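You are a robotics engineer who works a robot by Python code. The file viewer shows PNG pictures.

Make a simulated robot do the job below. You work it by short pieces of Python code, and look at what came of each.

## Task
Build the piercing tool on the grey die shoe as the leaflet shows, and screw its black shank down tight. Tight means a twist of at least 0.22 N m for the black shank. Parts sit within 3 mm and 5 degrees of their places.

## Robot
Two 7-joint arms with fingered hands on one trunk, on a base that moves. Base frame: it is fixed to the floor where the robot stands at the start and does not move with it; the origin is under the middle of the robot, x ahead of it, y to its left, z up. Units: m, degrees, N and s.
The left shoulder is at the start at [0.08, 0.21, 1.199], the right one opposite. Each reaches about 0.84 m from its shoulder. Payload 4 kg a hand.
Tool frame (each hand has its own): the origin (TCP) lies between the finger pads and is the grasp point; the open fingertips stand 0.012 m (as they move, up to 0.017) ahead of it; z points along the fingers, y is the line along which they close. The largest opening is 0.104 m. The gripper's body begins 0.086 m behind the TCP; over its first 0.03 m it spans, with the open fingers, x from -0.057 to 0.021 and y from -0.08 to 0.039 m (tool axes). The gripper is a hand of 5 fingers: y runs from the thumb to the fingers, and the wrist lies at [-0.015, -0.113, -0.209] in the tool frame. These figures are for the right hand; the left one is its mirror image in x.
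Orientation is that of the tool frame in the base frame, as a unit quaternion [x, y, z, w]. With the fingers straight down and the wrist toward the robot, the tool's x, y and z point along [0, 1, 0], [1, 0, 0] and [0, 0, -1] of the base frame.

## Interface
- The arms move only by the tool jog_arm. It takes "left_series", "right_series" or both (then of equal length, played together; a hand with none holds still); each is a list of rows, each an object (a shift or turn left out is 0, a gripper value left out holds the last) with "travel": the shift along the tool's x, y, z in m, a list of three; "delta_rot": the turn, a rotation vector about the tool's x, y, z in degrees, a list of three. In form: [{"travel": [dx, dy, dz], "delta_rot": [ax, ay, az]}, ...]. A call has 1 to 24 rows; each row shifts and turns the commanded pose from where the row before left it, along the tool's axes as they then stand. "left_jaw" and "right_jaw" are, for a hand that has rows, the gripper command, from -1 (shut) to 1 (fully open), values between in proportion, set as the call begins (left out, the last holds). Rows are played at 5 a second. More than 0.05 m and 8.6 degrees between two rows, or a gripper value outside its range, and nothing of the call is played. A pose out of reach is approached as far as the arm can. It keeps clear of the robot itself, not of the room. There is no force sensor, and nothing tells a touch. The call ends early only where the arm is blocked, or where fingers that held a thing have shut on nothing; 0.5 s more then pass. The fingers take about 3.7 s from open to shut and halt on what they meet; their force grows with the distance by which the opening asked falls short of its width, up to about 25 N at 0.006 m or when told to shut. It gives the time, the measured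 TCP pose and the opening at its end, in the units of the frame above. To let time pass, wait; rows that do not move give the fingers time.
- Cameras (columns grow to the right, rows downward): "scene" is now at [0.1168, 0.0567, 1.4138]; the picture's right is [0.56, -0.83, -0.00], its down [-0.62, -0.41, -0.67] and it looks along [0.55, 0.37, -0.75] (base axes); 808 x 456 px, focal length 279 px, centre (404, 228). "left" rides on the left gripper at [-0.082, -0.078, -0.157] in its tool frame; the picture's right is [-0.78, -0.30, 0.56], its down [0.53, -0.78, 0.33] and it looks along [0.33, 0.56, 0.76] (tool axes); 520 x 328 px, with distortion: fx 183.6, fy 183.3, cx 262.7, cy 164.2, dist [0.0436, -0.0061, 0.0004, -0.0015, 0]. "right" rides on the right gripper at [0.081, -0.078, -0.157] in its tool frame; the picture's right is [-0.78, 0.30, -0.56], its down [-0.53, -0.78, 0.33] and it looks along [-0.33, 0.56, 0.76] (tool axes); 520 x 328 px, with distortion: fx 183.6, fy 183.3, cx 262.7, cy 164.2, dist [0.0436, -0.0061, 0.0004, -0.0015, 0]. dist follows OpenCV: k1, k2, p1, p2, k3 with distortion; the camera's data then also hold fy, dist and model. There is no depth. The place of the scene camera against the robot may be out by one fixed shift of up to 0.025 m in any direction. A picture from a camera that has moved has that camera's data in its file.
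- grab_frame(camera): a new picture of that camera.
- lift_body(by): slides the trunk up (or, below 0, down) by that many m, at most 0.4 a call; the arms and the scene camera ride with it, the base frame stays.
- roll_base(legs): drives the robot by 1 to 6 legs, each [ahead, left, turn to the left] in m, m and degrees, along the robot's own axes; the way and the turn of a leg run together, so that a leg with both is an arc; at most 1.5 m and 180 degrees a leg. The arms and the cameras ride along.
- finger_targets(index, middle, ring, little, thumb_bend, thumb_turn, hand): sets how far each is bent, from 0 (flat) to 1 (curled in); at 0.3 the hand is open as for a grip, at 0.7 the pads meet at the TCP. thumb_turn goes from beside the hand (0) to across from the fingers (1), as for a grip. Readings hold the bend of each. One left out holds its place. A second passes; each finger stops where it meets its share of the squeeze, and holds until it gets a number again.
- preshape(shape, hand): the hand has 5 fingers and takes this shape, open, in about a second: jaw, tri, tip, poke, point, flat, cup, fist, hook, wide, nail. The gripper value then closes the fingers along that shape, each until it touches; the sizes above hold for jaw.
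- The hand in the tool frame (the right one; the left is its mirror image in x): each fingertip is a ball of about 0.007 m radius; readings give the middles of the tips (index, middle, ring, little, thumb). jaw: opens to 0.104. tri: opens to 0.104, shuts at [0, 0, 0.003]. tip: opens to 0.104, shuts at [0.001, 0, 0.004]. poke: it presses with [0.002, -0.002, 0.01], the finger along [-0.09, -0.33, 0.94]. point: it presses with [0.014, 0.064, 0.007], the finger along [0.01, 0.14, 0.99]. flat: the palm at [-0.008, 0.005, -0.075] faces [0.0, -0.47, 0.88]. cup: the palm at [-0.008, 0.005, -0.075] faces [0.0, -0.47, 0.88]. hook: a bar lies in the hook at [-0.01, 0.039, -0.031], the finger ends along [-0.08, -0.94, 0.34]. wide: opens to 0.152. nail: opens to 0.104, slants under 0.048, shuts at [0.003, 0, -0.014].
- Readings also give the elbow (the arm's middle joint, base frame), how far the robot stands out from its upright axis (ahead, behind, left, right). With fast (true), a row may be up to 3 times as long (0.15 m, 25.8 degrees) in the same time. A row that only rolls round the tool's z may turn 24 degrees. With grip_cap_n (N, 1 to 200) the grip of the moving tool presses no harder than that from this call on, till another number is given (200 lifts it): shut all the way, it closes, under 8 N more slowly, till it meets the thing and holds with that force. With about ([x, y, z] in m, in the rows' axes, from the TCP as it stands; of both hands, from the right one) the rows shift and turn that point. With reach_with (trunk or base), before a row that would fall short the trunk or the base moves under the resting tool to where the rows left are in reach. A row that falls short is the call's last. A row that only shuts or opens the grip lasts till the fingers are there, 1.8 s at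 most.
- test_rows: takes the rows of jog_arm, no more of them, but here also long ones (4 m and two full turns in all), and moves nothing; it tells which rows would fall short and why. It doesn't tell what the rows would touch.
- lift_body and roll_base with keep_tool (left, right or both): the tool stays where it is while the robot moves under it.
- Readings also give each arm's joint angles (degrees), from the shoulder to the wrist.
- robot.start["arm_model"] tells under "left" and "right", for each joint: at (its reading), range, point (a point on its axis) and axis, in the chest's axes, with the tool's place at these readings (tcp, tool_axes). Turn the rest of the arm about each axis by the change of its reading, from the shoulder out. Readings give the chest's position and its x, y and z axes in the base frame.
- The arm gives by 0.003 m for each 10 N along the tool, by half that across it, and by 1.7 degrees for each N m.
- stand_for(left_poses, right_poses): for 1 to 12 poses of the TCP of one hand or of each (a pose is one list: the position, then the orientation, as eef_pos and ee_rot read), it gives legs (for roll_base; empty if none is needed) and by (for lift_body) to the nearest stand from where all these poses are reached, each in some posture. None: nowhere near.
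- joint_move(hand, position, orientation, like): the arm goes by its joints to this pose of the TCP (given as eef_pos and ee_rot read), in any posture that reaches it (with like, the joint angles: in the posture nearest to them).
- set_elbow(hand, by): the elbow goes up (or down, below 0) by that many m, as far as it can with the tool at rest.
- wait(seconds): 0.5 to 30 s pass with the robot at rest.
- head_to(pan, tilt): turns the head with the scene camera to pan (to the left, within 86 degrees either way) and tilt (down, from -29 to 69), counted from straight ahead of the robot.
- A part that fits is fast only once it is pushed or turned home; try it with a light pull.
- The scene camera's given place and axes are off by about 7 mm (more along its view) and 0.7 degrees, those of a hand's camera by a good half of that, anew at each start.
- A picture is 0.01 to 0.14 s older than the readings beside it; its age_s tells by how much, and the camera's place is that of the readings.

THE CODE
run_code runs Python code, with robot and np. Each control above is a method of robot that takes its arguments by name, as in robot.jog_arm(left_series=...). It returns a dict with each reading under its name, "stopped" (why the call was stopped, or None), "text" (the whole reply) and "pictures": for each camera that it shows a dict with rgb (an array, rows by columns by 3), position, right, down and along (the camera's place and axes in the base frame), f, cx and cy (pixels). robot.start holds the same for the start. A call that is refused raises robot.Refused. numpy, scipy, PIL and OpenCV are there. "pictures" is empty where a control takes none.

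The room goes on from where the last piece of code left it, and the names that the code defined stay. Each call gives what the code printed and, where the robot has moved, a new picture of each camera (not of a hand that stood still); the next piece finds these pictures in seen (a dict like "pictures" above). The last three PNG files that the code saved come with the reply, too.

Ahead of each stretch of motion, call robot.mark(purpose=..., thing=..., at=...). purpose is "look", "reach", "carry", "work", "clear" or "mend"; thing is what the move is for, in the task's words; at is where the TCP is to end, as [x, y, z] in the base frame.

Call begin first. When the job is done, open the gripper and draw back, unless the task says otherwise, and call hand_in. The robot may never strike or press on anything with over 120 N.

Request:
begin()

```text
The code runs in /workdir/runs/start0.
clock: 0.0
left_eef_pos: [0.3506, 0.4724, 1.1756]
left_ee_rot: [0.707, 0.707, -0.001, 0.0]
left_grip_width: 0.1038
left_shape: jaw
left_bend: [0.3, 0.3, 0.3, 0.3, 0.3, 0.97]
left_fingertips: [[-0.0056, 0.0583, 0.0029], [0.0118, 0.0583, 0.0043], [0.0277, 0.06, -0.0002], [0.0431, 0.0579, -0.0191], [0.0, -0.0594, 0.0015]]
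left_joint angles: [84.6, 77.7, -27.6, 96.6, 78.7, -115.3, -1.9]
left_elbow: [0.0974, 0.5, 1.1173]
right_eef_pos: [0.5434, -0.3283, 1.1318]
right_ee_rot: [0.707, 0.708, -0.001, -0.001]
right_grip_width: 0.1037
right_shape: jaw
right_bend: [0.3, 0.3, 0.3, 0.3, 0.3, 0.97]
right_fingertips: [[0.0058, 0.0577, 0.003], [-0.0105, 0.0588, 0.0044], [-0.0276, 0.0587, -0.0007], [-0.0432, 0.0572, -0.0196], [0.0003, -0.0594, 0.0024]]
right_joint angles: [48.7, 75.5, -38.1, 89.6, 52.8, -104.2, 15.2]
right_elbow: [0.2582, -0.4345, 1.1101]
trunk travel left (down, up): [-0.574, 0.266]
robot x, y, heading: [-0.0002, -0.0002, 0.1]
stands out: [0.619, 0.27, 0.558, 0.505]
chest position: [0.0028, 0.0006, 1.1982]
chest axes: [[1.0, 0.0, -0.0021], [0.0, 1.0, -0.0004], [0.0021, 0.0004, 1.0]]
head pan, tilt: [33.8, 48.2]
at 0 s; pictures: scene, right, left
```

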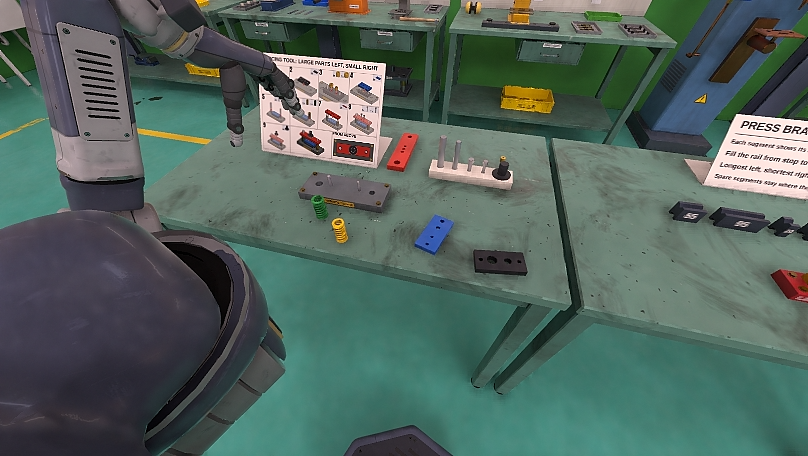

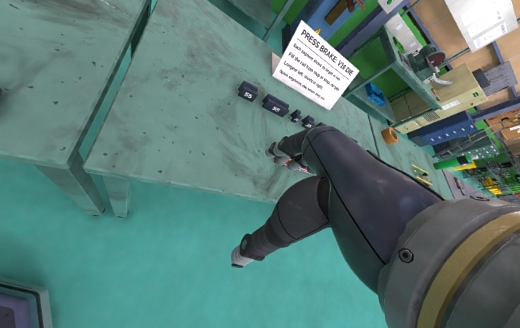

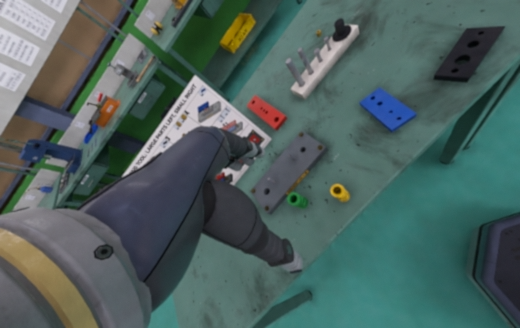

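```python
import cv2, json
from PIL import Image
def save(img,name):
    Image.fromarray(img).save(name)
def crop(p,x0,y0,x1,y1,s,name):
    im=p['rgb'] if isinstance(p,dict) else p
    c=cv2.resize(im[y0:y1,x0:x1],None,fx=s,fy=s,interpolation=cv2.INTER_CUBIC)
    save(c,name)
S0=robot.start
print(S0.keys())
P=S0['pictures']
for k,v in P.items():
    print(k,{a:b for a,b in v.items() if a!='rgb'})
crop(P['scene'],250,45,400,180,7,'a.png')
crop(P['scene'],280,120,550,290,4,'b.png')
print(json.dumps(S0['arm_model']))
```

```text
dict_keys(['stopped', 'text', 'clock', 'left_eef_pos', 'left_ee_rot', 'left_grip_width', 'left_shape', 'left_bend', 'left_fingertips', 'left_joint angles', 'left_elbow', 'right_eef_pos', 'right_ee_rot', 'right_grip_width', 'right_shape', 'right_bend', 'right_fingertips', 'right_joint angles', 'right_elbow', 'trunk travel left (down, up)', 'robot x, y, heading', 'stands out', 'chest position', 'chest axes', 'head pan, tilt', 'pictures', 'arm_model'])
scene {'position': array([0.1168, 0.0567, 1.4138]), 'right': array([ 5.563e-01, -8.310e-01, -8.000e-04]), 'down': array([-0.6205, -0.4147, -0.6656]), 'along': array([ 0.5528,  0.3708, -0.7463]), 'f': 278.6, 'cx': 404.0, 'cy': 228.0, 'age_s': 0.041}
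right {'position': array([ 0.4651, -0.2448,  1.2883]), 'right': array([ 0.2963, -0.7764,  0.5563]), 'down': array([-0.7769, -0.5347, -0.3324]), 'along': array([ 0.5554, -0.3337, -0.7616]), 'f': 183.6, 'cx': 262.7, 'cy': 164.2, 'fy': 183.3, 'dist': array([ 0.0436, -0.0061,  0.0004, -0.0015,  0.    ]), 'model': 'radial', 'age_s': 0.041}
left {'position': array([0.2725, 0.3935, 1.3318]), 'right': array([-0.2978, -0.7771, -0.5545]), 'down': array([-0.7777,  0.5344, -0.3312]), 'along': array([ 0.5536,  0.3327, -0.7635]), 'f': 183.6, 'cx': 262.7, 'cy': 164.2, 'fy': 183.3, 'dist': array([ 0.0436, -0.0061,  0.0004, -0.0015,  0.    ]), 'model': 'radial', 'age_s': 0.019}
{"left": {"at": [84.57, 77.72, -27.57, 96.62, 78.71, -115.28, -1.9], "range": [[-107.0, 107.0], [-66.0, 124.0], [-147.0, 147.0], [2.0, 147.0], [-164.0, 164.0], [-115.0, 115.0], [-172.0, 172.0]], "point": [[0.0773, 0.2094, 0.0704], [0.0775, 0.2095, 0.0004], [0.0858, 0.297, -0.0187], [0.0958, 0.4984, -0.0806], [0.1373, 0.4817, 0.0066], [0.2317, 0.4879, 0.1874], [0.274, 0.4879, 0.1316]], "axis": [[-0.0021, -0.0004, 1.0], [0.9955, -0.0947, 0.0021], [-0.093, -0.9728, 0.2121], [0.8741, -0.1818, -0.4504], [-0.4628, -0.0304, -0.8859], [0.0267, -0.9994, 0.0204], [-0.6036, 0.0002, 0.7973]], "slides": [false, false, false, false, false, false, false], "tcp": [0.3457, 0.4729, -0.0216], "tool_axes": [[-0.0002, 1.0, -0.0004], [1.0, 0.0002, 0.0023], [0.0023, -0.0004, -1.0]]}, "right": {"at": [48.75, 75.47, -38.12, 89.61, 52.77, -104.22, 15.17], "range": [[-107.0, 107.0], [-66.0, 124.0], [-147.0, 147.0], [2.0, 147.0], [-164.0, 164.0], [-115.0, 115.0], [-172.0, 172.0]], "point": [[0.0773, -0.2106, 0.0702], [0.0775, -0.2105, 0.0002], [0.1349, -0.276, -0.0223], [0.2572, -0.434, -0.09], [0.3019, -0.3951, -0.0118], [0.4236, -0.3434, 0.1434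], [0.4659, -0.3434, 0.0877]], "axis": [[0.0021, 0.0004, -1.0], [-0.7518, -0.6594, -0.0019], [0.6388, -0.7277, -0.2498], [-0.4907, -0.6354, 0.5962], [0.5969, 0.2533, 0.7612], [0.2085, -0.9652, 0.1577], [0.6043, 0.0003, -0.7967]], "slides": [false, false, false, false, false, false, false], "tcp": [0.5378, -0.3283, -0.0654], "tool_axes": [[0.0, 1.0, 0.0004], [1.0, 0.0, 0.0032], [0.0032, 0.0004, -1.0]]}}
at 0 s; pictures: a.png, b.png
```

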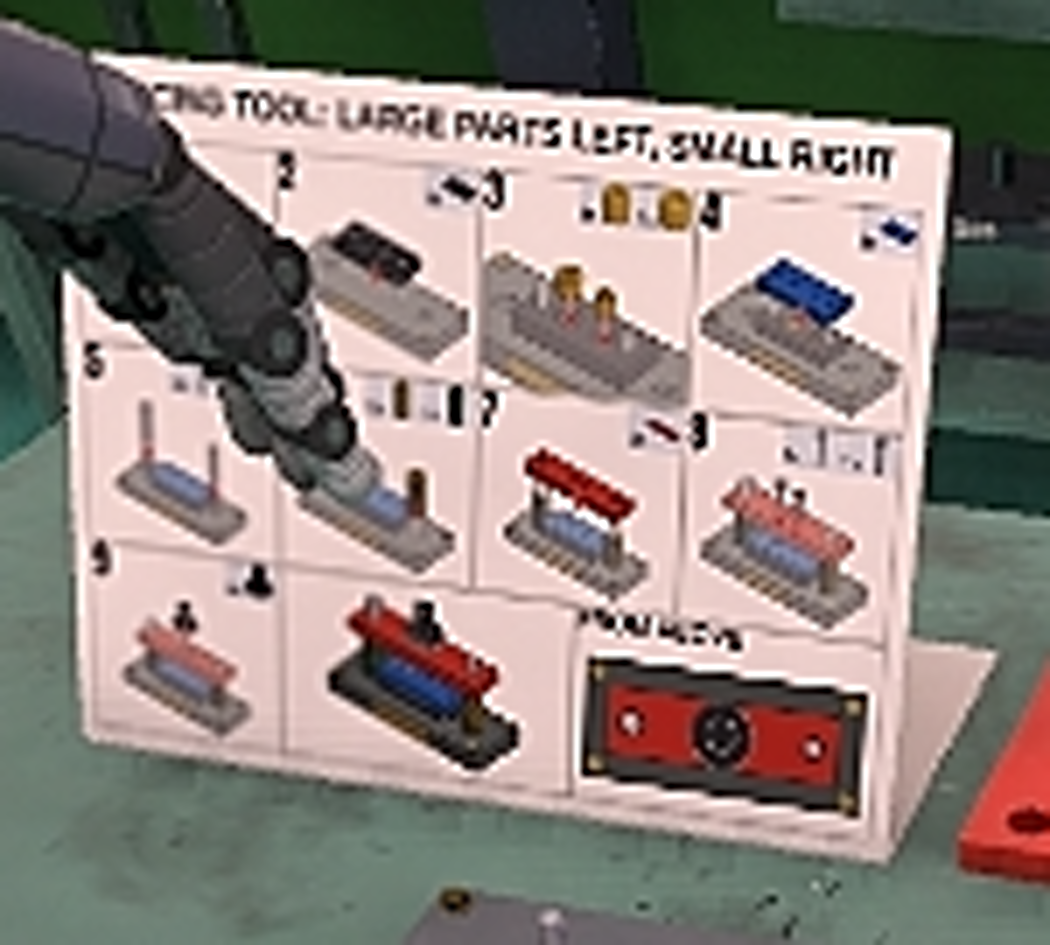

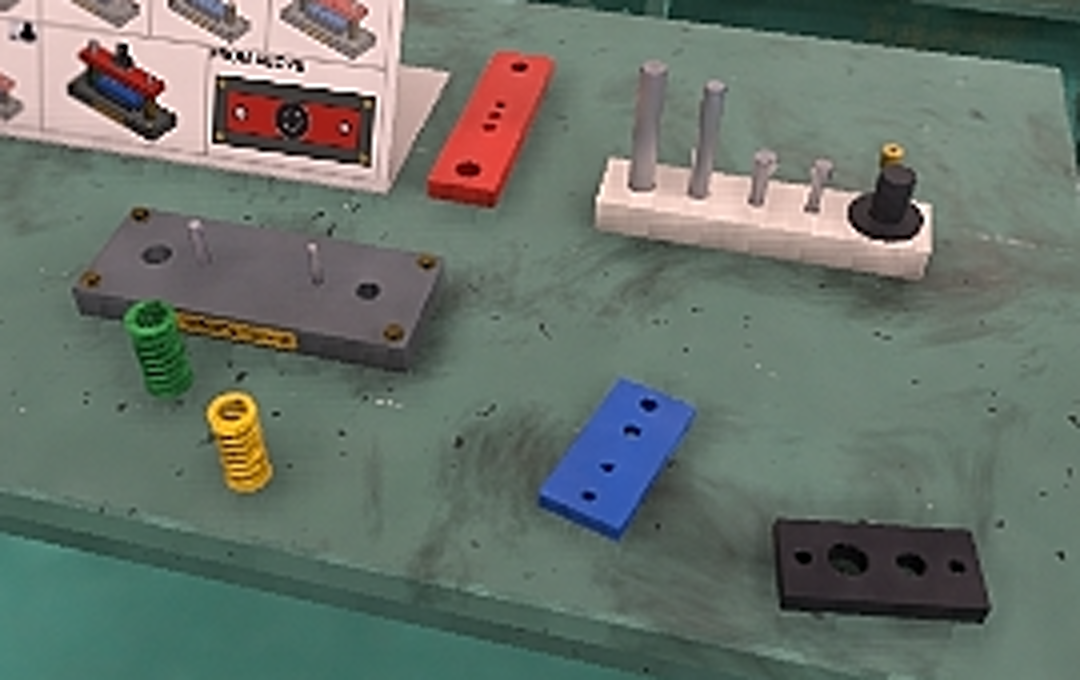

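```python
from scipy.spatial.transform import Rotation as Rot
def K_of(p):
    return np.array([[p['f'],0,p['cx']],[0,p.get('fy',p['f']),p['cy']],[0,0,1.]])
def ray(p,u,v):
    if 'dist' in p:
        xy=cv2.undistortPointsIter(np.array([[[u,v]]],float),K_of(p),np.array(p['dist'],float),None,None,(cv2.TERM_CRITERIA_COUNT|cv2.TERM_CRITERIA_EPS,50,1e-9))[0,0]
    else:
        xy=[(u-p['cx'])/p['f'],(v-p['cy'])/p['f']]
    d=xy[0]*np.array(p['right'])+xy[1]*np.array(p['down'])+np.array(p['along'])
    return np.array(p['position']),d/np.linalg.norm(d)
def onz(p,u,v,z):
    o,d=ray(p,u,v); return o+d*(z-o[2])/d[2]
def proj(p,X):
    X=np.atleast_2d(np.array(X,float))-np.array(p['position'])
    c=np.stack([X@np.array(p['right']),X@np.array(p['down']),X@np.array(p['along'])],1)
    uv,_=cv2.projectPoints(c,np.zeros(3),np.zeros(3),K_of(p),np.array(p.get('dist',np.zeros(5)),float))
    return uv[:,0]
def tri(obs):
    A=np.zeros((3,3));b=np.zeros(3);rs=[]
    for p,u,v in obs:
        o,d=ray(p,u,v);M=np.eye(3)-np.outer(d,d);A+=M;b+=M@o;rs.append((o,M))
    X=np.linalg.solve(A,b)
    return X,[float(np.linalg.norm(M@(X-o))) for o,M in rs]
np.set_printoptions(precision=4,suppress=True,linewidth=150)
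crop(P['left'],230,0,520,230,4,'a.png')
sc,lf=P['scene'],P['left']
for n,a,b in [('green',(317.5,199),(293,200)),('yellow',(338,222),(336,190)),('shank',(504,164.5),(339,22)),('blackbig',(492,260),(463,60))]:
    print(n,tri([(sc,*a),(lf,*b)]))
```

```text
green (array([0.4232, 0.523 , 0.9445]), [0.0019367259388454986, 0.0019367259388453646])
yellow (array([0.3979, 0.431 , 0.9389]), [0.0007684720512794017, 0.0007684720512791456])
shank (array([0.8161, 0.1882, 0.9435]), [0.004063392077629471, 0.0040633920776292284])
blackbig (array([0.5315, 0.0963, 0.8876]), [0.004387896707615492, 0.004387896707615358])
at 0 s; pictures: a.png
```

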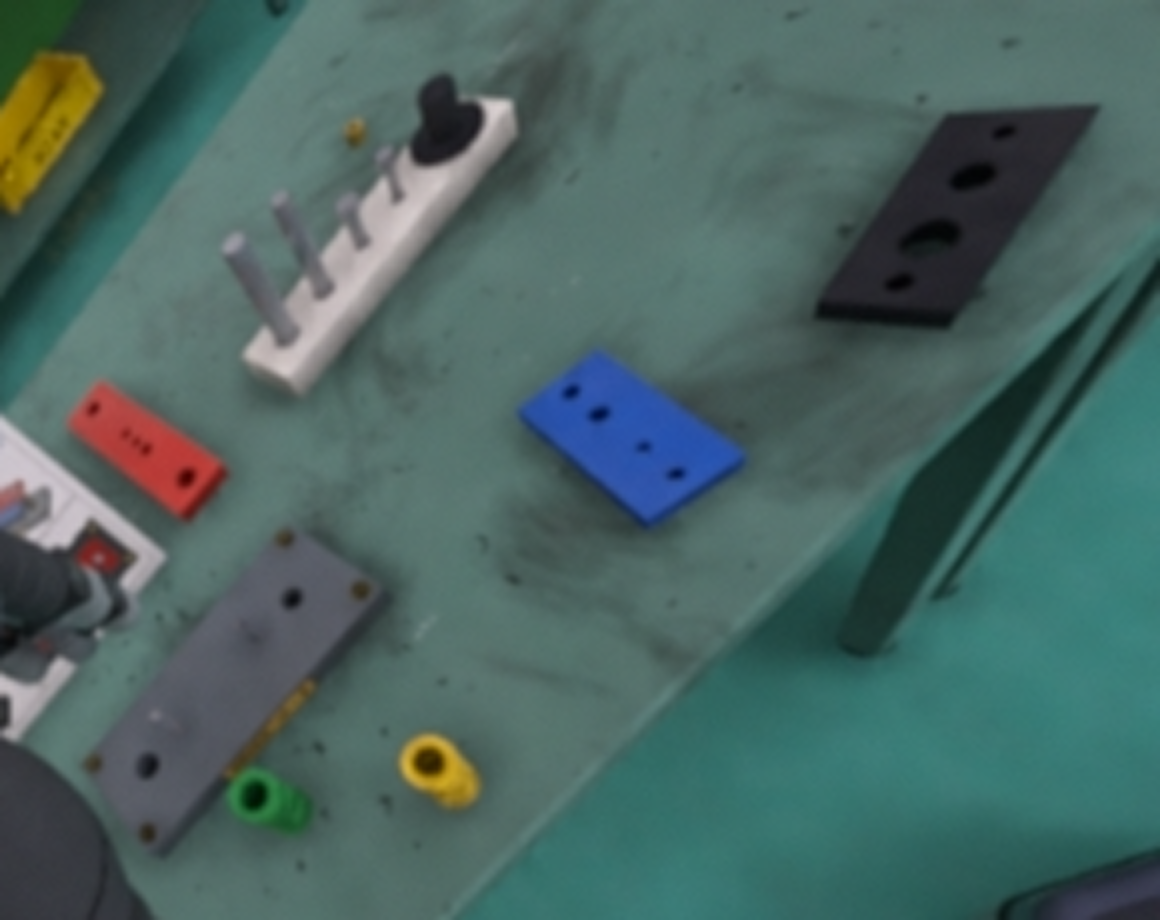

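```python
def topview(p,z,x0,x1,y0,y1,res=0.001,name='a.png',grid=0.05):
    # image up = +x, image left=+y
    xs=np.arange(x1,x0,-res);ys=np.arange(y1,y0,-res)
    X,Y=np.meshgrid(xs,ys,indexing='ij')
    pts=np.stack([X.ravel(),Y.ravel(),np.full(X.size,z)],1)
    uv=proj(p,pts).reshape(X.shape+(2,)).astype(np.float32)
    im=cv2.remap(p['rgb'],uv[...,0],uv[...,1],cv2.INTER_CUBIC)
    if grid:
        for g in np.arange(np.ceil(x0/grid)*grid,x1,grid):
            r=int(round((x1-g)/res));cv2.line(im,(0,r),(12,r),(255,255,0),1);cv2.putText(im,'%.3f'%g,(14,r+4),0,0.4,(255,255,0),1)
        for g in np.arange(np.ceil(y0/grid)*grid,y1,grid):
            c=int(round((y1-g)/res));cv2.line(im,(c,0),(c,12),(255,255,0),1);cv2.putText(im,'%.3f'%g,(c-18,24),0,0.4,(255,255,0),1)
    if name: save(im,name)
    return im
topview(sc,0.88,0.1,1.2,-0.3,1.1,0.0012,grid=0.1)
for n,uv in dict(fl=(150,221),fr=(571,305),br=(549,139),shoeFL=(299,192),shoeFR=(381,206),leafL=(262,151),leafR=(377,167.5)).items():
    print(n,onz(sc,*uv,0.88))
```

```text
fl [0.1616 0.8908 0.88  ]
fr [ 0.5267 -0.0821  0.88  ]
br [1.1568 0.1274 0.88  ]
shoeFL [0.4592 0.6533 0.88  ]
shoeFR [0.5446 0.42   0.88  ]
leafL [0.5355 0.9202 0.88  ]
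leafR [0.6789 0.537  0.88  ]
at 0 s; pictures: a.png
```

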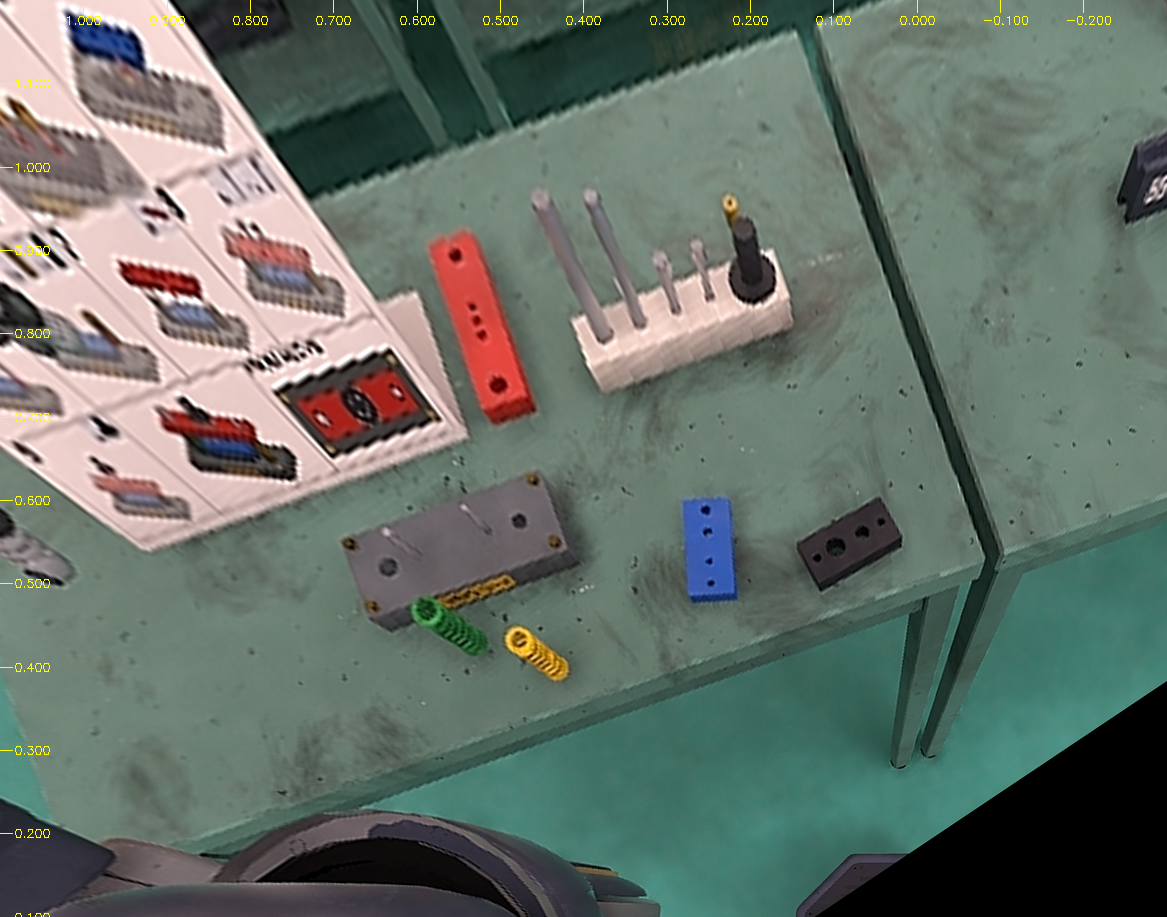

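```python
from scipy.optimize import least_squares
AM=S0['arm_model']
def fk(hand,q,full=False):
    m=AM[hand];R=np.eye(3);t=np.zeros(3);pts=[]
    for i in range(7):
        p=np.array(m['point'][i]);a=np.array(m['axis'][i]);a=a/np.linalg.norm(a)
        pts.append(R@p+t)
        Ri=Rot.from_rotvec(a*np.radians(q[i]-m['at'][i])).as_matrix()
        t=R@(p-Ri@p)+t;R=R@Ri
    T=R@np.array(m['tcp'])+t;A=R@np.array(m['tool_axes']).T
    return (T,A,np.array(pts)) if full else (T,A)
R0=np.array([[0,1,0],[1,0,0],[0,0,-1.]]).T
def Rz(d): return Rot.from_euler('z',d,degrees=True).as_matrix()
def Rdown(h): return Rz(h)@R0
def ik(hand,pos,R,q0=None,margin=3):
    m=AM[hand];lo=np.array(m['range'])[:,0]+margin;hi=np.array(m['range'])[:,1]-margin
    q0=np.clip(np.array(m['at'] if q0 is None else q0,float),lo+.1,hi-.1)
    def f(q):
        T,A=fk(hand,q)
        return np.r_[(T-pos)*1000,np.degrees(Rot.from_matrix(A@R.T).as_rotvec())*3,(q-q0)*0.01]
    r=least_squares(f,q0,bounds=(lo,hi))
    return r.x,np.linalg.norm(r.fun[:6])
tg=[('right','black',0.538,-0.116,0.89,10),('right','button',0.957,-0.124,0.89,0),('right','shoeL',0.682,0.39,0.92,0),('right','shoeLhi',0.682,0.39,1.06,0),
    ('right','red',0.93,0.2,0.89,90),('right','blue',0.591,0.04,0.89,-110),('right','blue2',0.591,0.04,0.89,70),('right','blue2b',0.682,0.31,0.93,180),('left','blue',0.591,0.04,0.89,-110),('left','spr',0.524,0.264,0.92,0),('right','spr',0.524,0.264,0.92,45),('right','pil',0.84,0.08,1.05,0),('left','shoe',0.682,0.31,0.93,0)]
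for a0,l0 in [(0.235,0.18),(0.25,0.22)]:
    print(a0,l0)
    for h,n,a,l,z,hd in tg:
        q,e=ik(h,np.array([a-a0,l-l0,z-1.198]),Rdown(hd))
        print(h,n,np.round(q),round(e,1))
```

```text
0.235 0.18
right black [  60.   -8.  -13.  135.   29. -103.  -45.] 0.0
right button [ 26.  66. -48.  40.  41. -57.   2.] 0.0
right shoeL [-29.  64. -63.  65.  18. -95.  79.] 0.0
right shoeLhi [ -30.   81.  -58.   65.   27. -108.   73.] 0.0
right red [-10.  78. -30.   5.  66. -69. -86.] 31.8
right blue [  21.   83. -104.   90.   89. -112.  169.] 49.8
right blue2 [ 75.  36. -84. 118.  65. -87. -38.] 0.0
right blue2b [ -34.   85.  -93.    5.  117. -112. -138.] 3.1
left blue [  1.  52. -64.  82.  73. -77. -43.] 0.0
left spr [  33.   59. -108.  141.   19. -112.   97.] 0.0
right spr [  8.  42. -81. 122.  20. -94.  45.] 0.0
right pil [ 18.  72. -52.  81.  35. -95.  40.] 0.0
left shoe [ 44.  43. -75. 119.  19. -97.  46.] 0.0
0.25 0.22
right black [  70.   -3.  -12.  131.   35. -108.  -51.] 0.0
right button [ 31.  64. -47.  42.  43. -58.  -2.] 0.0
right shoeL [ -22.   60.  -64.   77.   16. -100.   79.] 0.0
right shoeLhi [ -23.   80.  -61.   77.   32. -112.   77.] 0.0
right red [ -6.  78. -29.   5.  66. -74. -88.] 19.3
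right blue [  33.   82. -103.  100.   84. -112.  169.] 46.4
right blue2 [ 86.  36. -85. 119.  69. -91. -45.] 0.0
right blue2b [ -19.   80.  -76.   31.  102. -112. -126.] 0.0
left blue [ -7.  54. -64.  79.  71. -74. -39.] 0.0
left spr [  12.   73. -107.  136.   35. -112.  121.] 0.0
right spr [ 21.  40. -89. 130.  19. -95.  43.] 0.0
right pil [ 25.  69. -51.  87.  37. -96.  37.] 0.0
left shoe [  36.   44.  -76.  119.   17. -101.   54.] 0.0
at 0 s; pictures: none, as the robot has not moved
```

```python
TH=20.3
Rt=Rz(TH)
a0,l0=0.245,0.20
d=Rt@np.array([a0,l0,0])
th=np.radians(TH)
v=Rz(-TH/2)@d/(np.sin(th/2)/(th/2))
print(d,v)
robot.mark(purpose="reach",thing="grey die shoe",at=list(d+Rt@np.array(S0['right_eef_pos'])))
r=robot.roll_base(legs=[[float(v[0]),float(v[1]),TH]])
print(r['text'])
r=robot.head_to(pan=8,tilt=50)
print(r['text'])
```

```text
[0.1604 0.2726 0.    ] [0.207  0.2413 0.    ]
clock: 2.6
left_eef_pos: [0.3248, 0.8395, 1.1753]
left_ee_rot: [0.571, 0.821, -0.002, 0.0]
left_grip_width: 0.1038
left_shape: jaw
left_bend: [0.3, 0.3, 0.3, 0.3, 0.3, 0.97]
left_fingertips: [[-0.0056, 0.0583, 0.0029], [0.0118, 0.0583, 0.0043], [0.0277, 0.06, -0.0002], [0.0431, 0.0579, -0.0191], [0.0, -0.0594, 0.0015]]
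left_joint angles: [84.5, 77.8, -27.6, 96.5, 78.7, -115.3, -1.9]
left_elbow: [0.079, 0.7764, 1.1197]
right_eef_pos: [0.7825, 0.1563, 1.1307]
right_ee_rot: [0.571, 0.821, -0.002, 0.0]
right_grip_width: 0.1037
right_shape: jaw
right_bend: [0.3, 0.3, 0.3, 0.3, 0.3, 0.97]
right_fingertips: [[0.0058, 0.0577, 0.003], [-0.0105, 0.0588, 0.0044], [-0.0276, 0.0587, -0.0007], [-0.0432, 0.0572, -0.0196], [0.0003, -0.0594, 0.0024]]
right_joint angles: [48.6, 75.6, -38.1, 89.5, 52.8, -104.3, 15.2]
right_elbow: [0.5544, -0.0426, 1.1089]
trunk travel left (down, up): [-0.574, 0.266]
robot x, y, heading: [0.1617, 0.2709, 20.3]
stands out: [0.62, 0.27, 0.559, 0.504]
chest position: [0.1624, 0.2757, 1.199]
chest axes: [[0.938, 0.3467, -0.0028], [-0.3467, 0.938, -0.0013], [0.0022, 0.0022, 1.0]]
head pan, tilt: [33.8, 48.2]
clock: 3.9
left_eef_pos: [0.324, 0.8409, 1.176]
left_ee_rot: [0.571, 0.821, -0.002, -0.001]
left_grip_width: 0.1038
left_shape: jaw
left_bend: [0.3, 0.3, 0.3, 0.3, 0.3, 0.97]
left_fingertips: [[-0.0056, 0.0583, 0.0029], [0.0118, 0.0583, 0.0043], [0.0277, 0.06, -0.0002], [0.0431, 0.0579, -0.0191], [0.0, -0.0594, 0.0015]]
left_joint angles: [84.5, 77.8, -27.6, 96.6, 78.7, -115.3, -1.9]
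left_elbow: [0.079, 0.7764, 1.1197]
right_eef_pos: [0.7819, 0.1546, 1.132]
right_ee_rot: [0.571, 0.821, -0.002, 0.0]
right_grip_width: 0.1037
right_shape: jaw
right_bend: [0.3, 0.3, 0.3, 0.3, 0.3, 0.97]
right_fingertips: [[0.0058, 0.0577, 0.003], [-0.0105, 0.0588, 0.0044], [-0.0276, 0.0587, -0.0007], [-0.0432, 0.0572, -0.0196], [0.0003, -0.0594, 0.0024]]
right_joint angles: [48.7, 75.6, -38.1, 89.5, 52.8, -104.3, 15.2]
right_elbow: [0.5554, -0.0429, 1.1108]
trunk travel left (down, up): [-0.574, 0.266]
robot x, y, heading: [0.1617, 0.2709, 20.3]
stands out: [0.619, 0.27, 0.558, 0.505]
chest position: [0.1622, 0.2762, 1.1997]
chest axes: [[0.938, 0.3465, -0.0021], [-0.3465, 0.9381, -0.0004], [0.0018, 0.0012, 1.0]]
head pan, tilt: [8.1, 49.9]
at 4 s; pictures: scene, right, left
```

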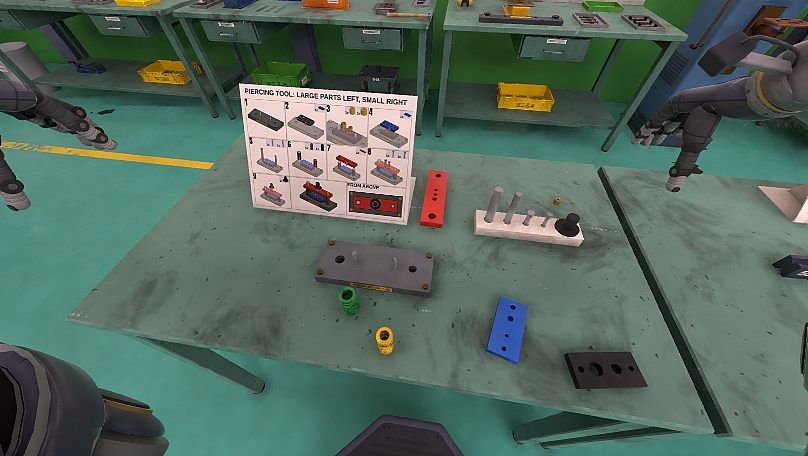

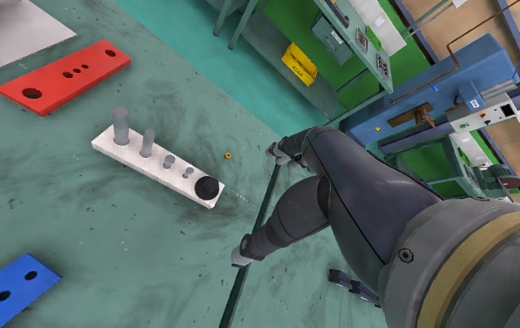

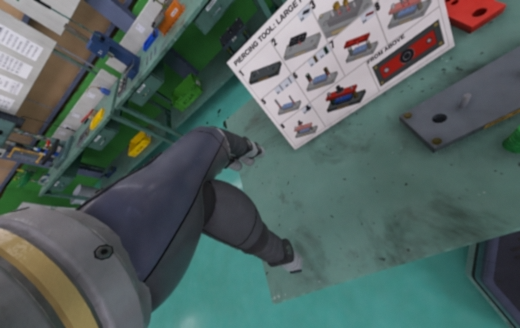

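```python
def grab(cam,n=4):
    ims=[];p=None
    for i in range(n):
        r=robot.grab_frame(camera=cam)
        p=r['pictures'][cam];ims.append(p['rgb'].astype(np.float32))
    p=dict(p);p['flt']=np.mean(ims,0);p['rgb']=np.clip(p['flt']+.5,0,255).astype(np.uint8);p['cam']=cam;p['noise']=float(np.std(ims,0).mean())
    return p,r
import time;t=time.time()
s1,rr=grab('scene',6);print(rr['text'],rr.keys(),s1['noise'],time.time()-t)
r1,_=grab('right',4);l1,_=grab('left',4)
print(r1['noise'],l1['noise'])
for p in (s1,seen['scene'],r1,seen['right']): print({a:b for a,b in p.items() if a not in('rgb','flt')})
crop(s1,235,78,425,228,7,'a.png')
crop(s1,300,160,660,400,4,'b.png')
crop(r1,0,20,260,230,5,'c.png')
```

```text
taken dict_keys(['stopped', 'text', 'taken', 'pictures']) 0.6646290421485901 4.038522243499756
5.452560901641846 2.2581114768981934
{'position': array([0.2769, 0.3326, 1.4107]), 'right': array([ 0.4749, -0.8801,  0.0001]), 'down': array([-0.6746, -0.3641, -0.6421]), 'along': array([ 0.5652,  0.3048, -0.7666]), 'f': 278.6, 'cx': 404.0, 'cy': 228.0, 'age_s': 0.049, 'cam': 'scene', 'noise': 0.6646290421485901}
{'position': array([0.2769, 0.3326, 1.4107]), 'right': array([ 0.4749, -0.8801,  0.0001]), 'down': array([-0.6746, -0.3641, -0.6421]), 'along': array([ 0.5652,  0.3048, -0.7666]), 'f': 278.6, 'cx': 404.0, 'cy': 228.0, 'age_s': 0.049}
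{'position': array([0.6814, 0.2041, 1.2891]), 'right': array([ 0.5466, -0.6252,  0.557 ]), 'down': array([-0.5438, -0.7709, -0.3316]), 'along': array([ 0.6368, -0.1216, -0.7614]), 'f': 183.6, 'cx': 262.7, 'cy': 164.2, 'fy': 183.3, 'dist': array([ 0.0436, -0.0061,  0.0004, -0.0015,  0.    ]), 'model': 'radial', 'age_s': 0.049, 'cam': 'right', 'noise': 5.452560901641846}
{'position': array([0.6814, 0.2041, 1.2891]), 'right': array([ 0.5466, -0.6252,  0.557 ]), 'down': array([-0.5438, -0.7709, -0.3316]), 'along': array([ 0.6368, -0.1216, -0.7614]), 'f': 183.6, 'cx': 262.7, 'cy': 164.2, 'fy': 183.3, 'dist': array([ 0.0436, -0.0061,  0.0004, -0.0015,  0.    ]), 'model': 'radial', 'age_s': 0.049}
at 4 s; pictures: a.png, b.png, c.png
```

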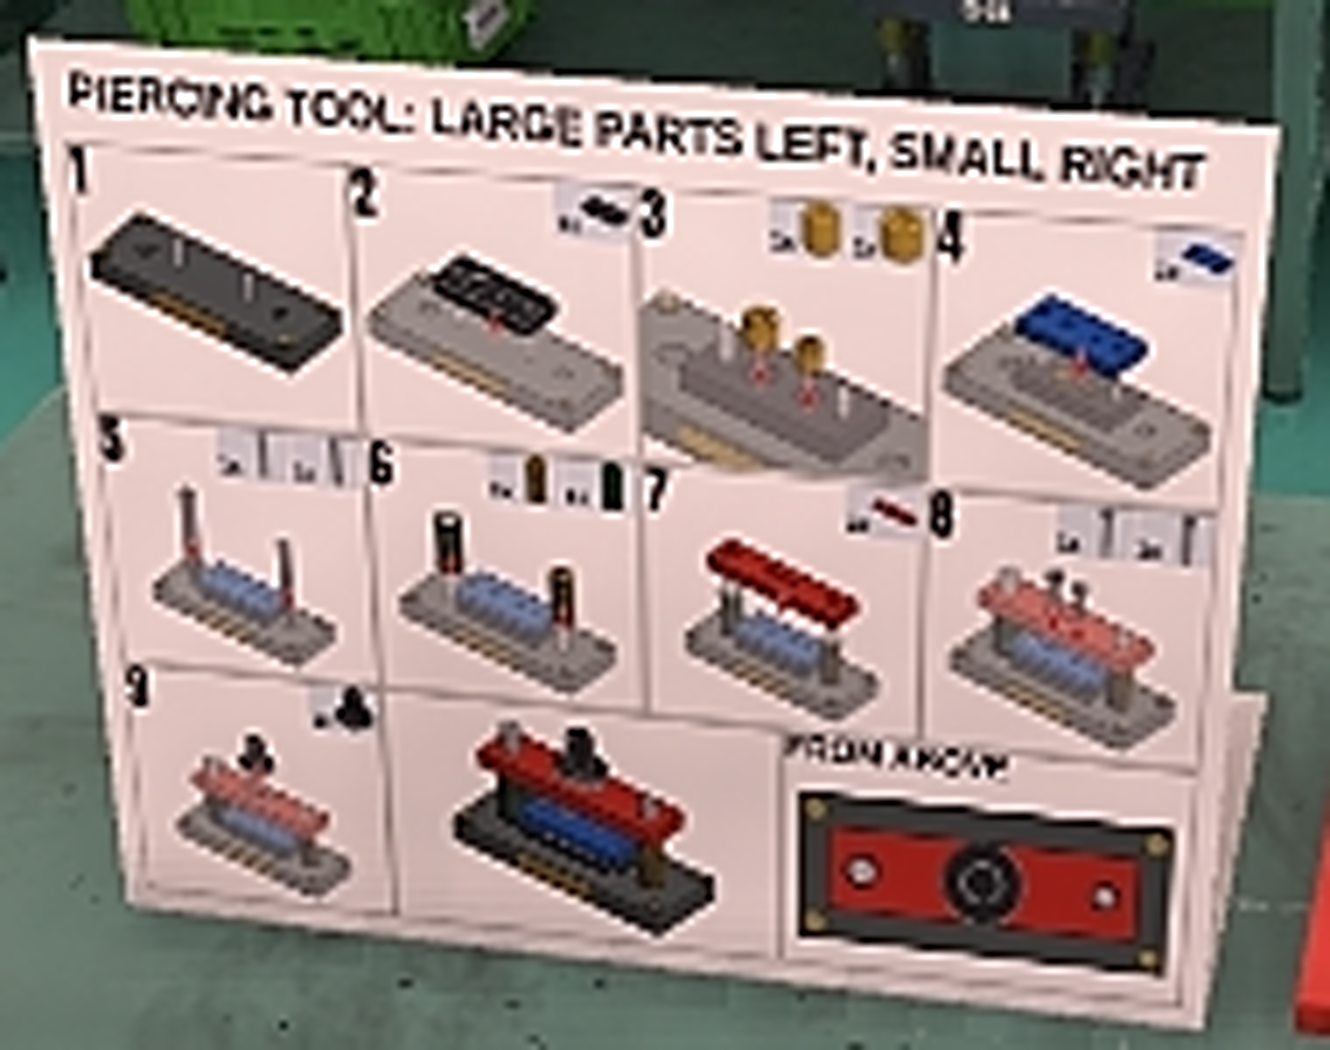

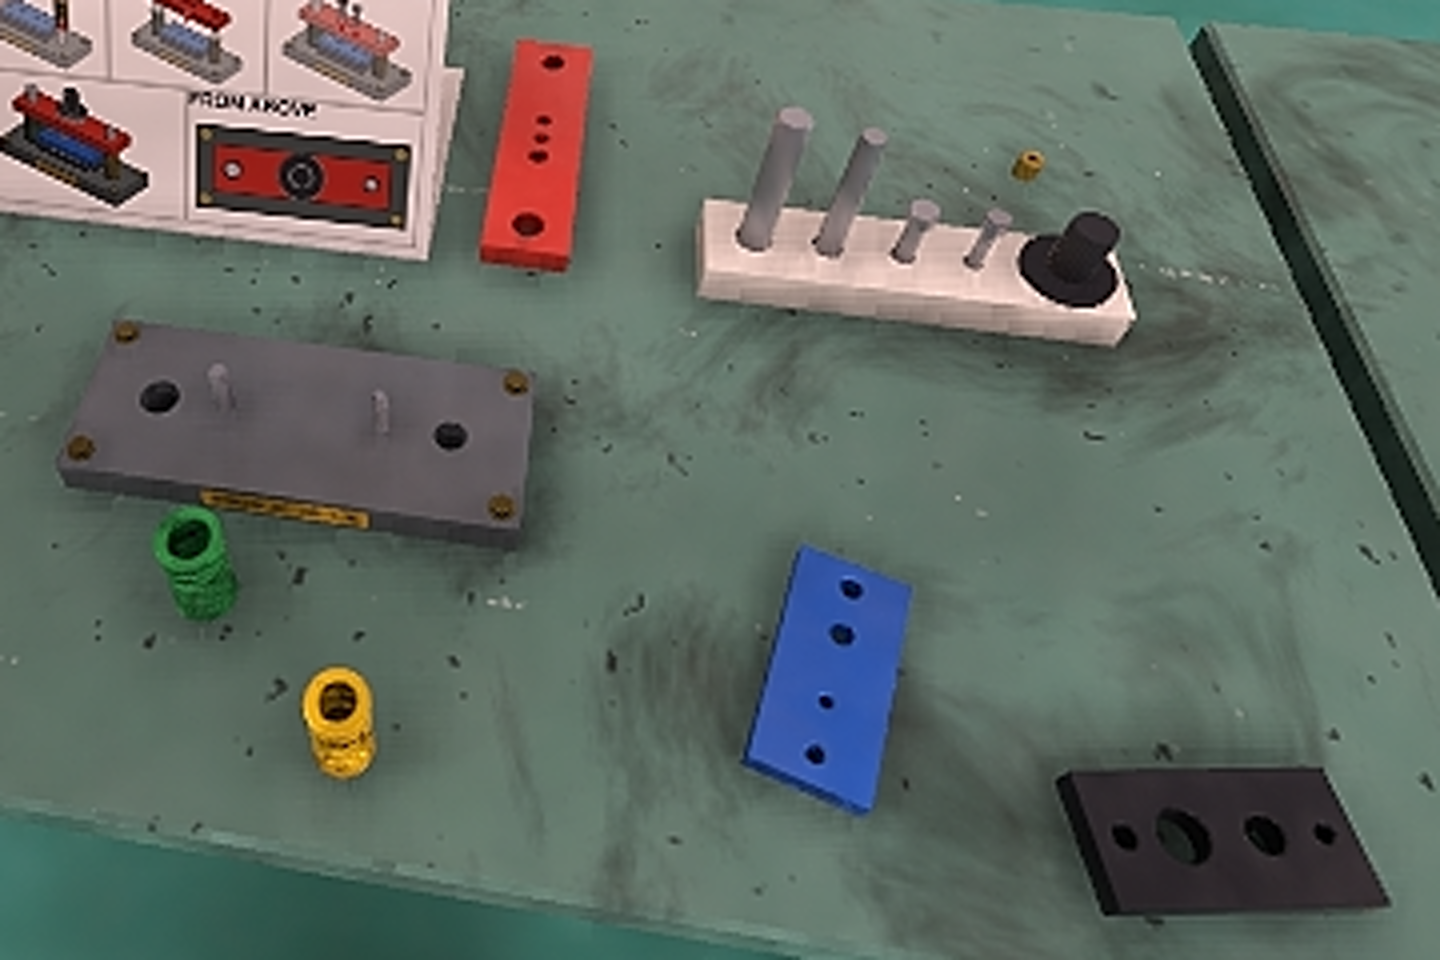

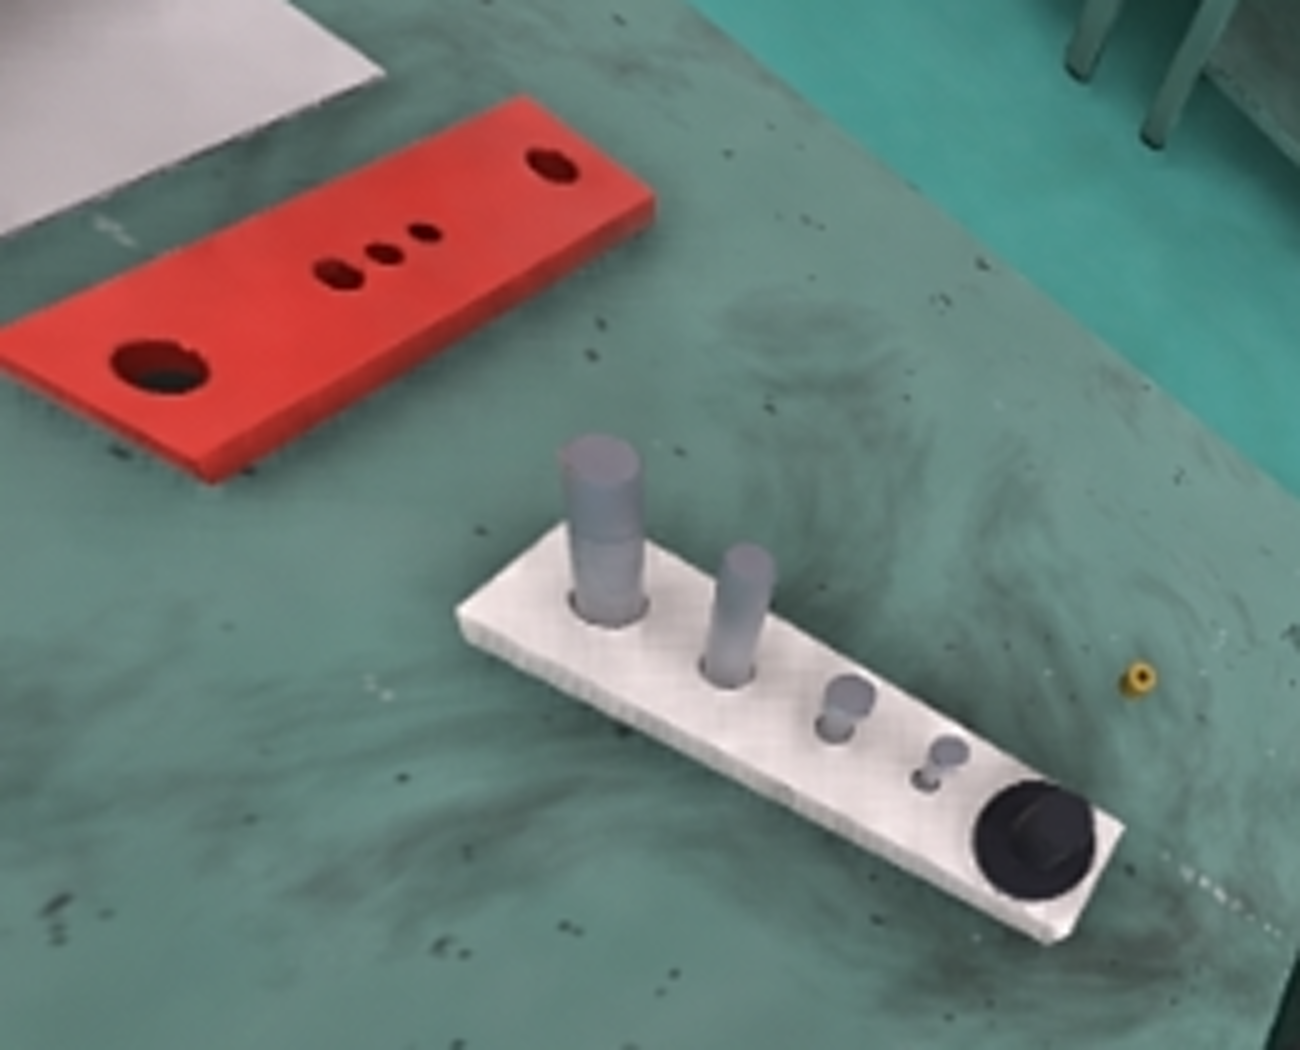

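```python
crop(s1,0,0,808,456,2,'a.png')
crop(r1,0,0,520,328,3,'b.png')
crop(l1,0,0,520,328,3,'c.png')
```

```text
at 4 s; pictures: a.png, b.png, c.png
```

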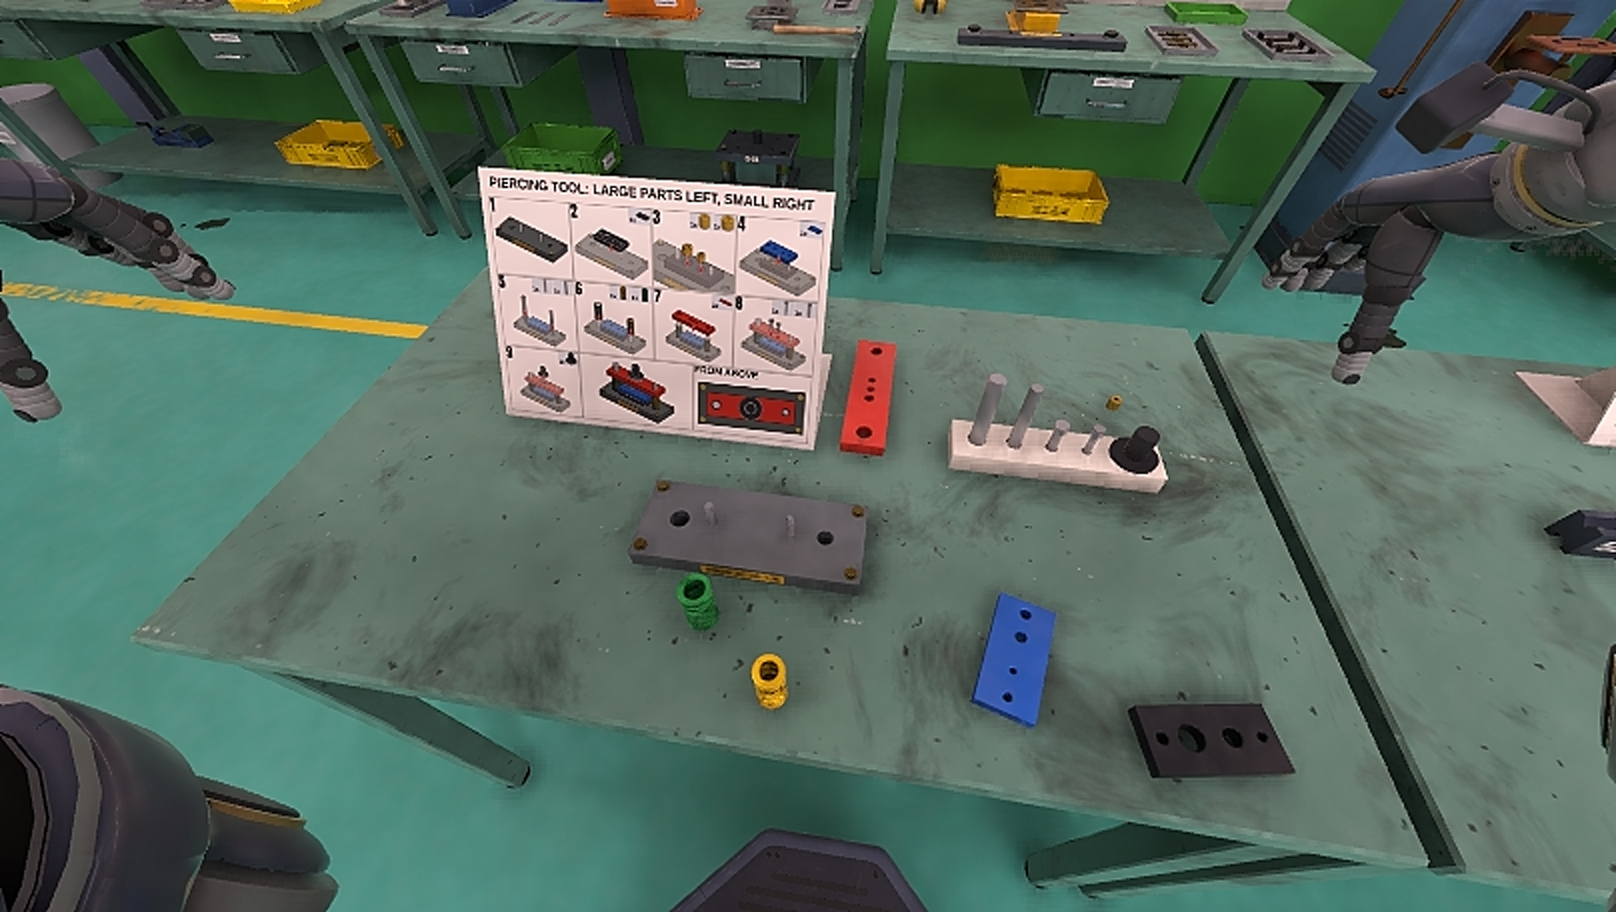

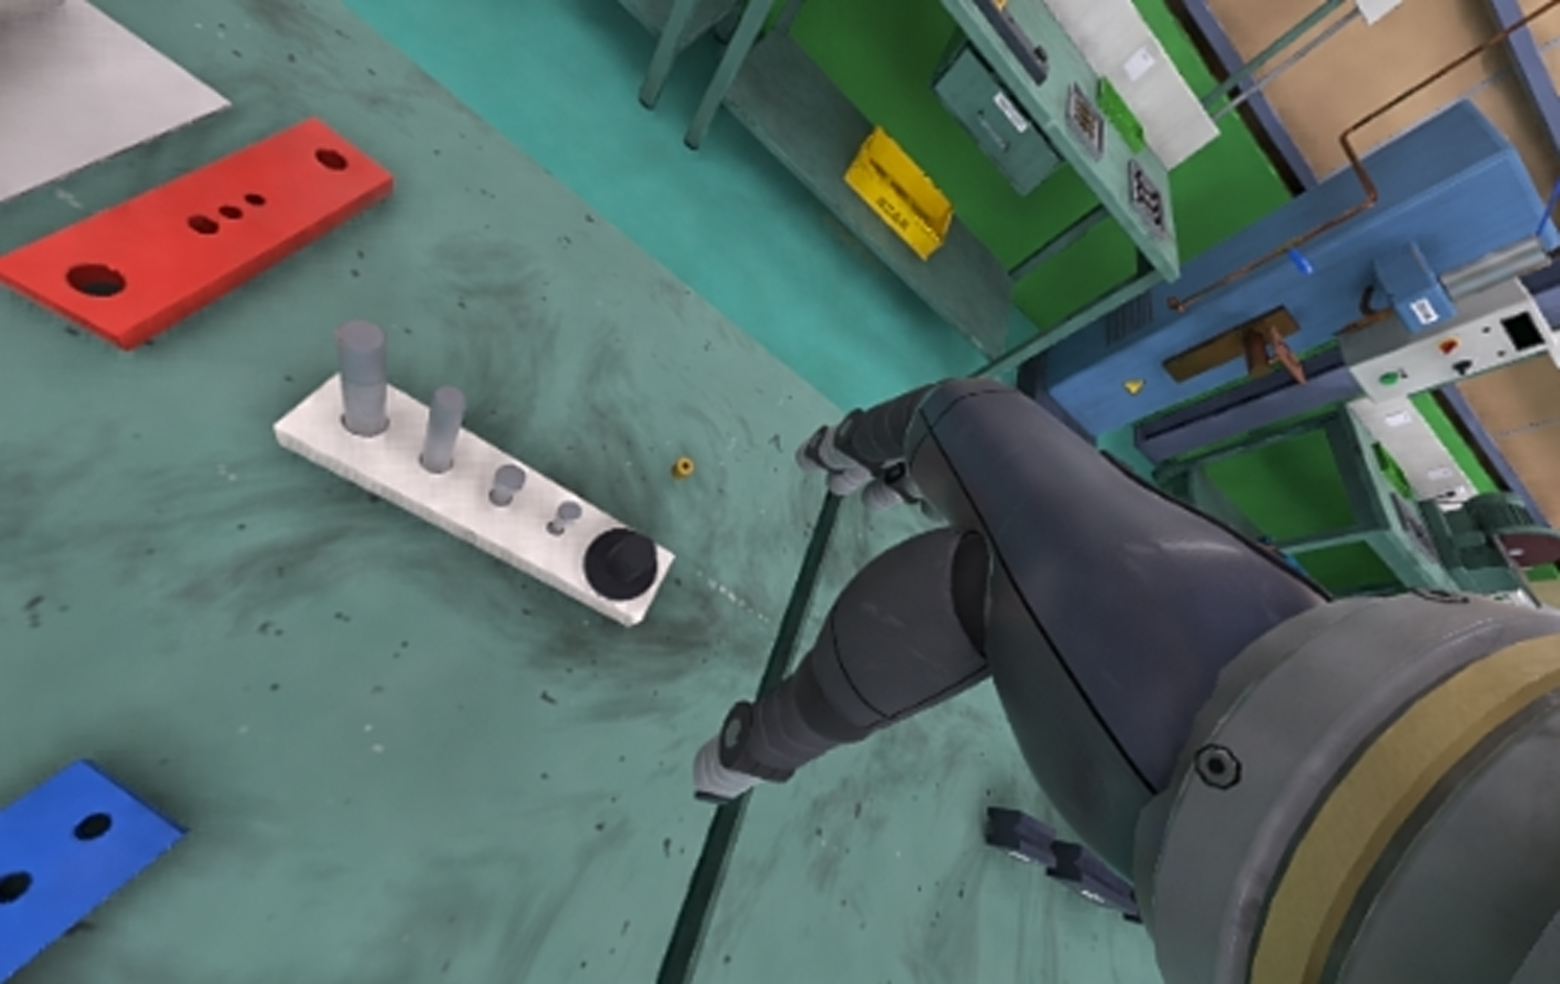

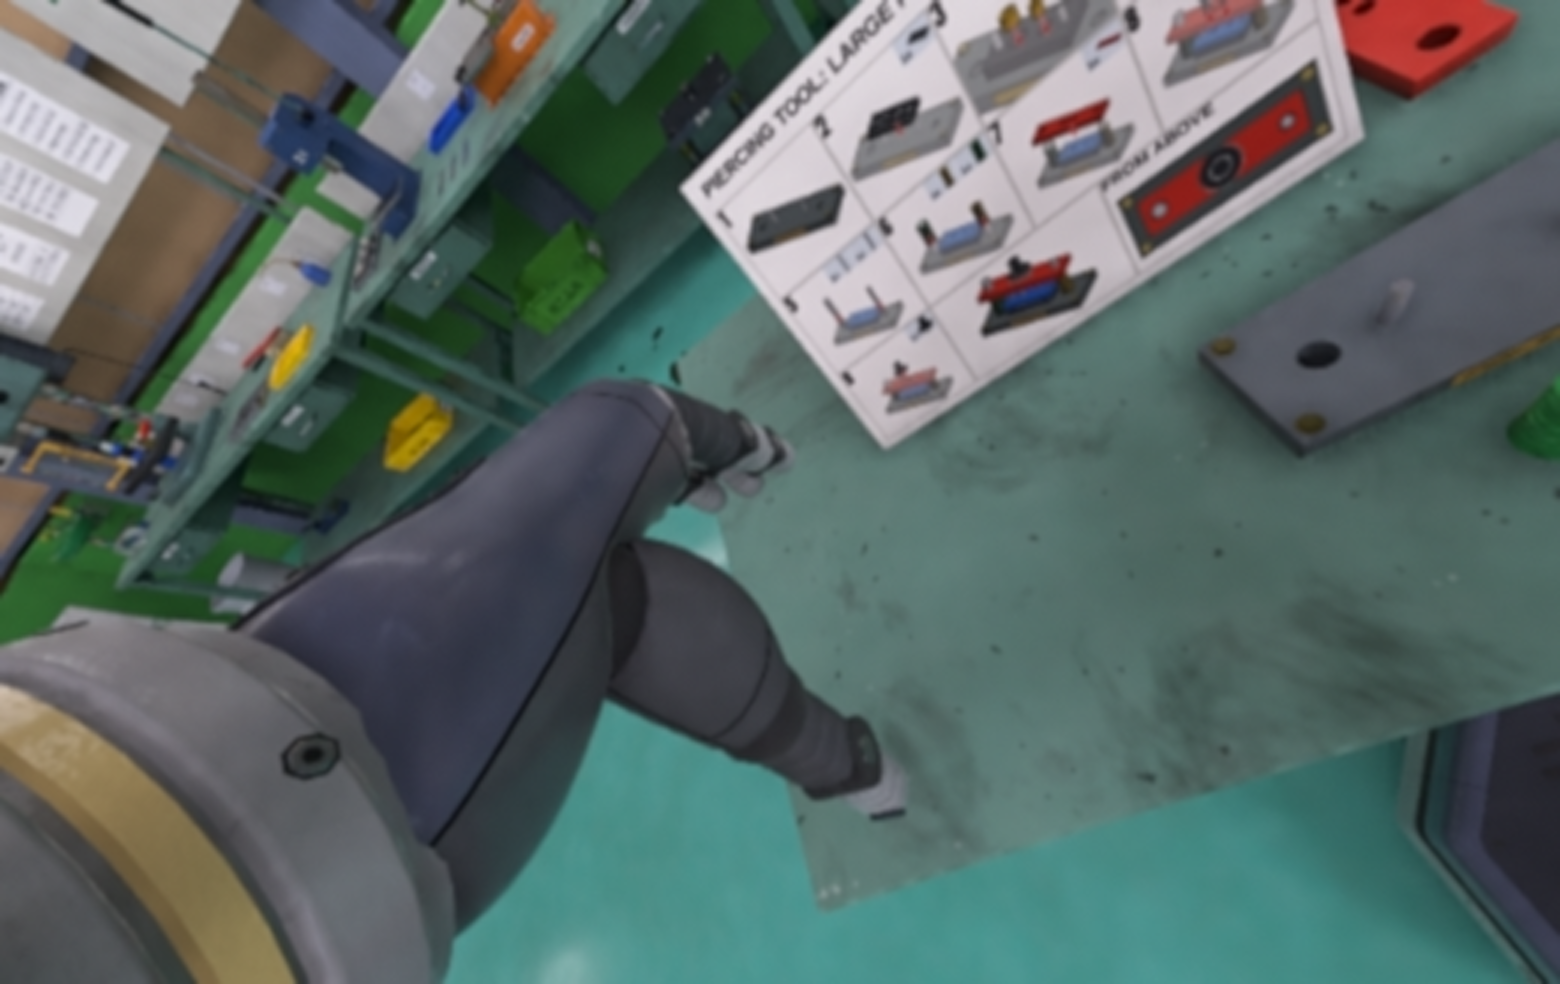

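```python
crop(P['scene'],0,0,808,456,2,'a.png')
crop(P['right'],0,0,520,328,3,'b.png')
crop(P['left'],0,0,520,328,3,'c.png')
```

```text
at 4 s; pictures: a.png, b.png, c.png
```

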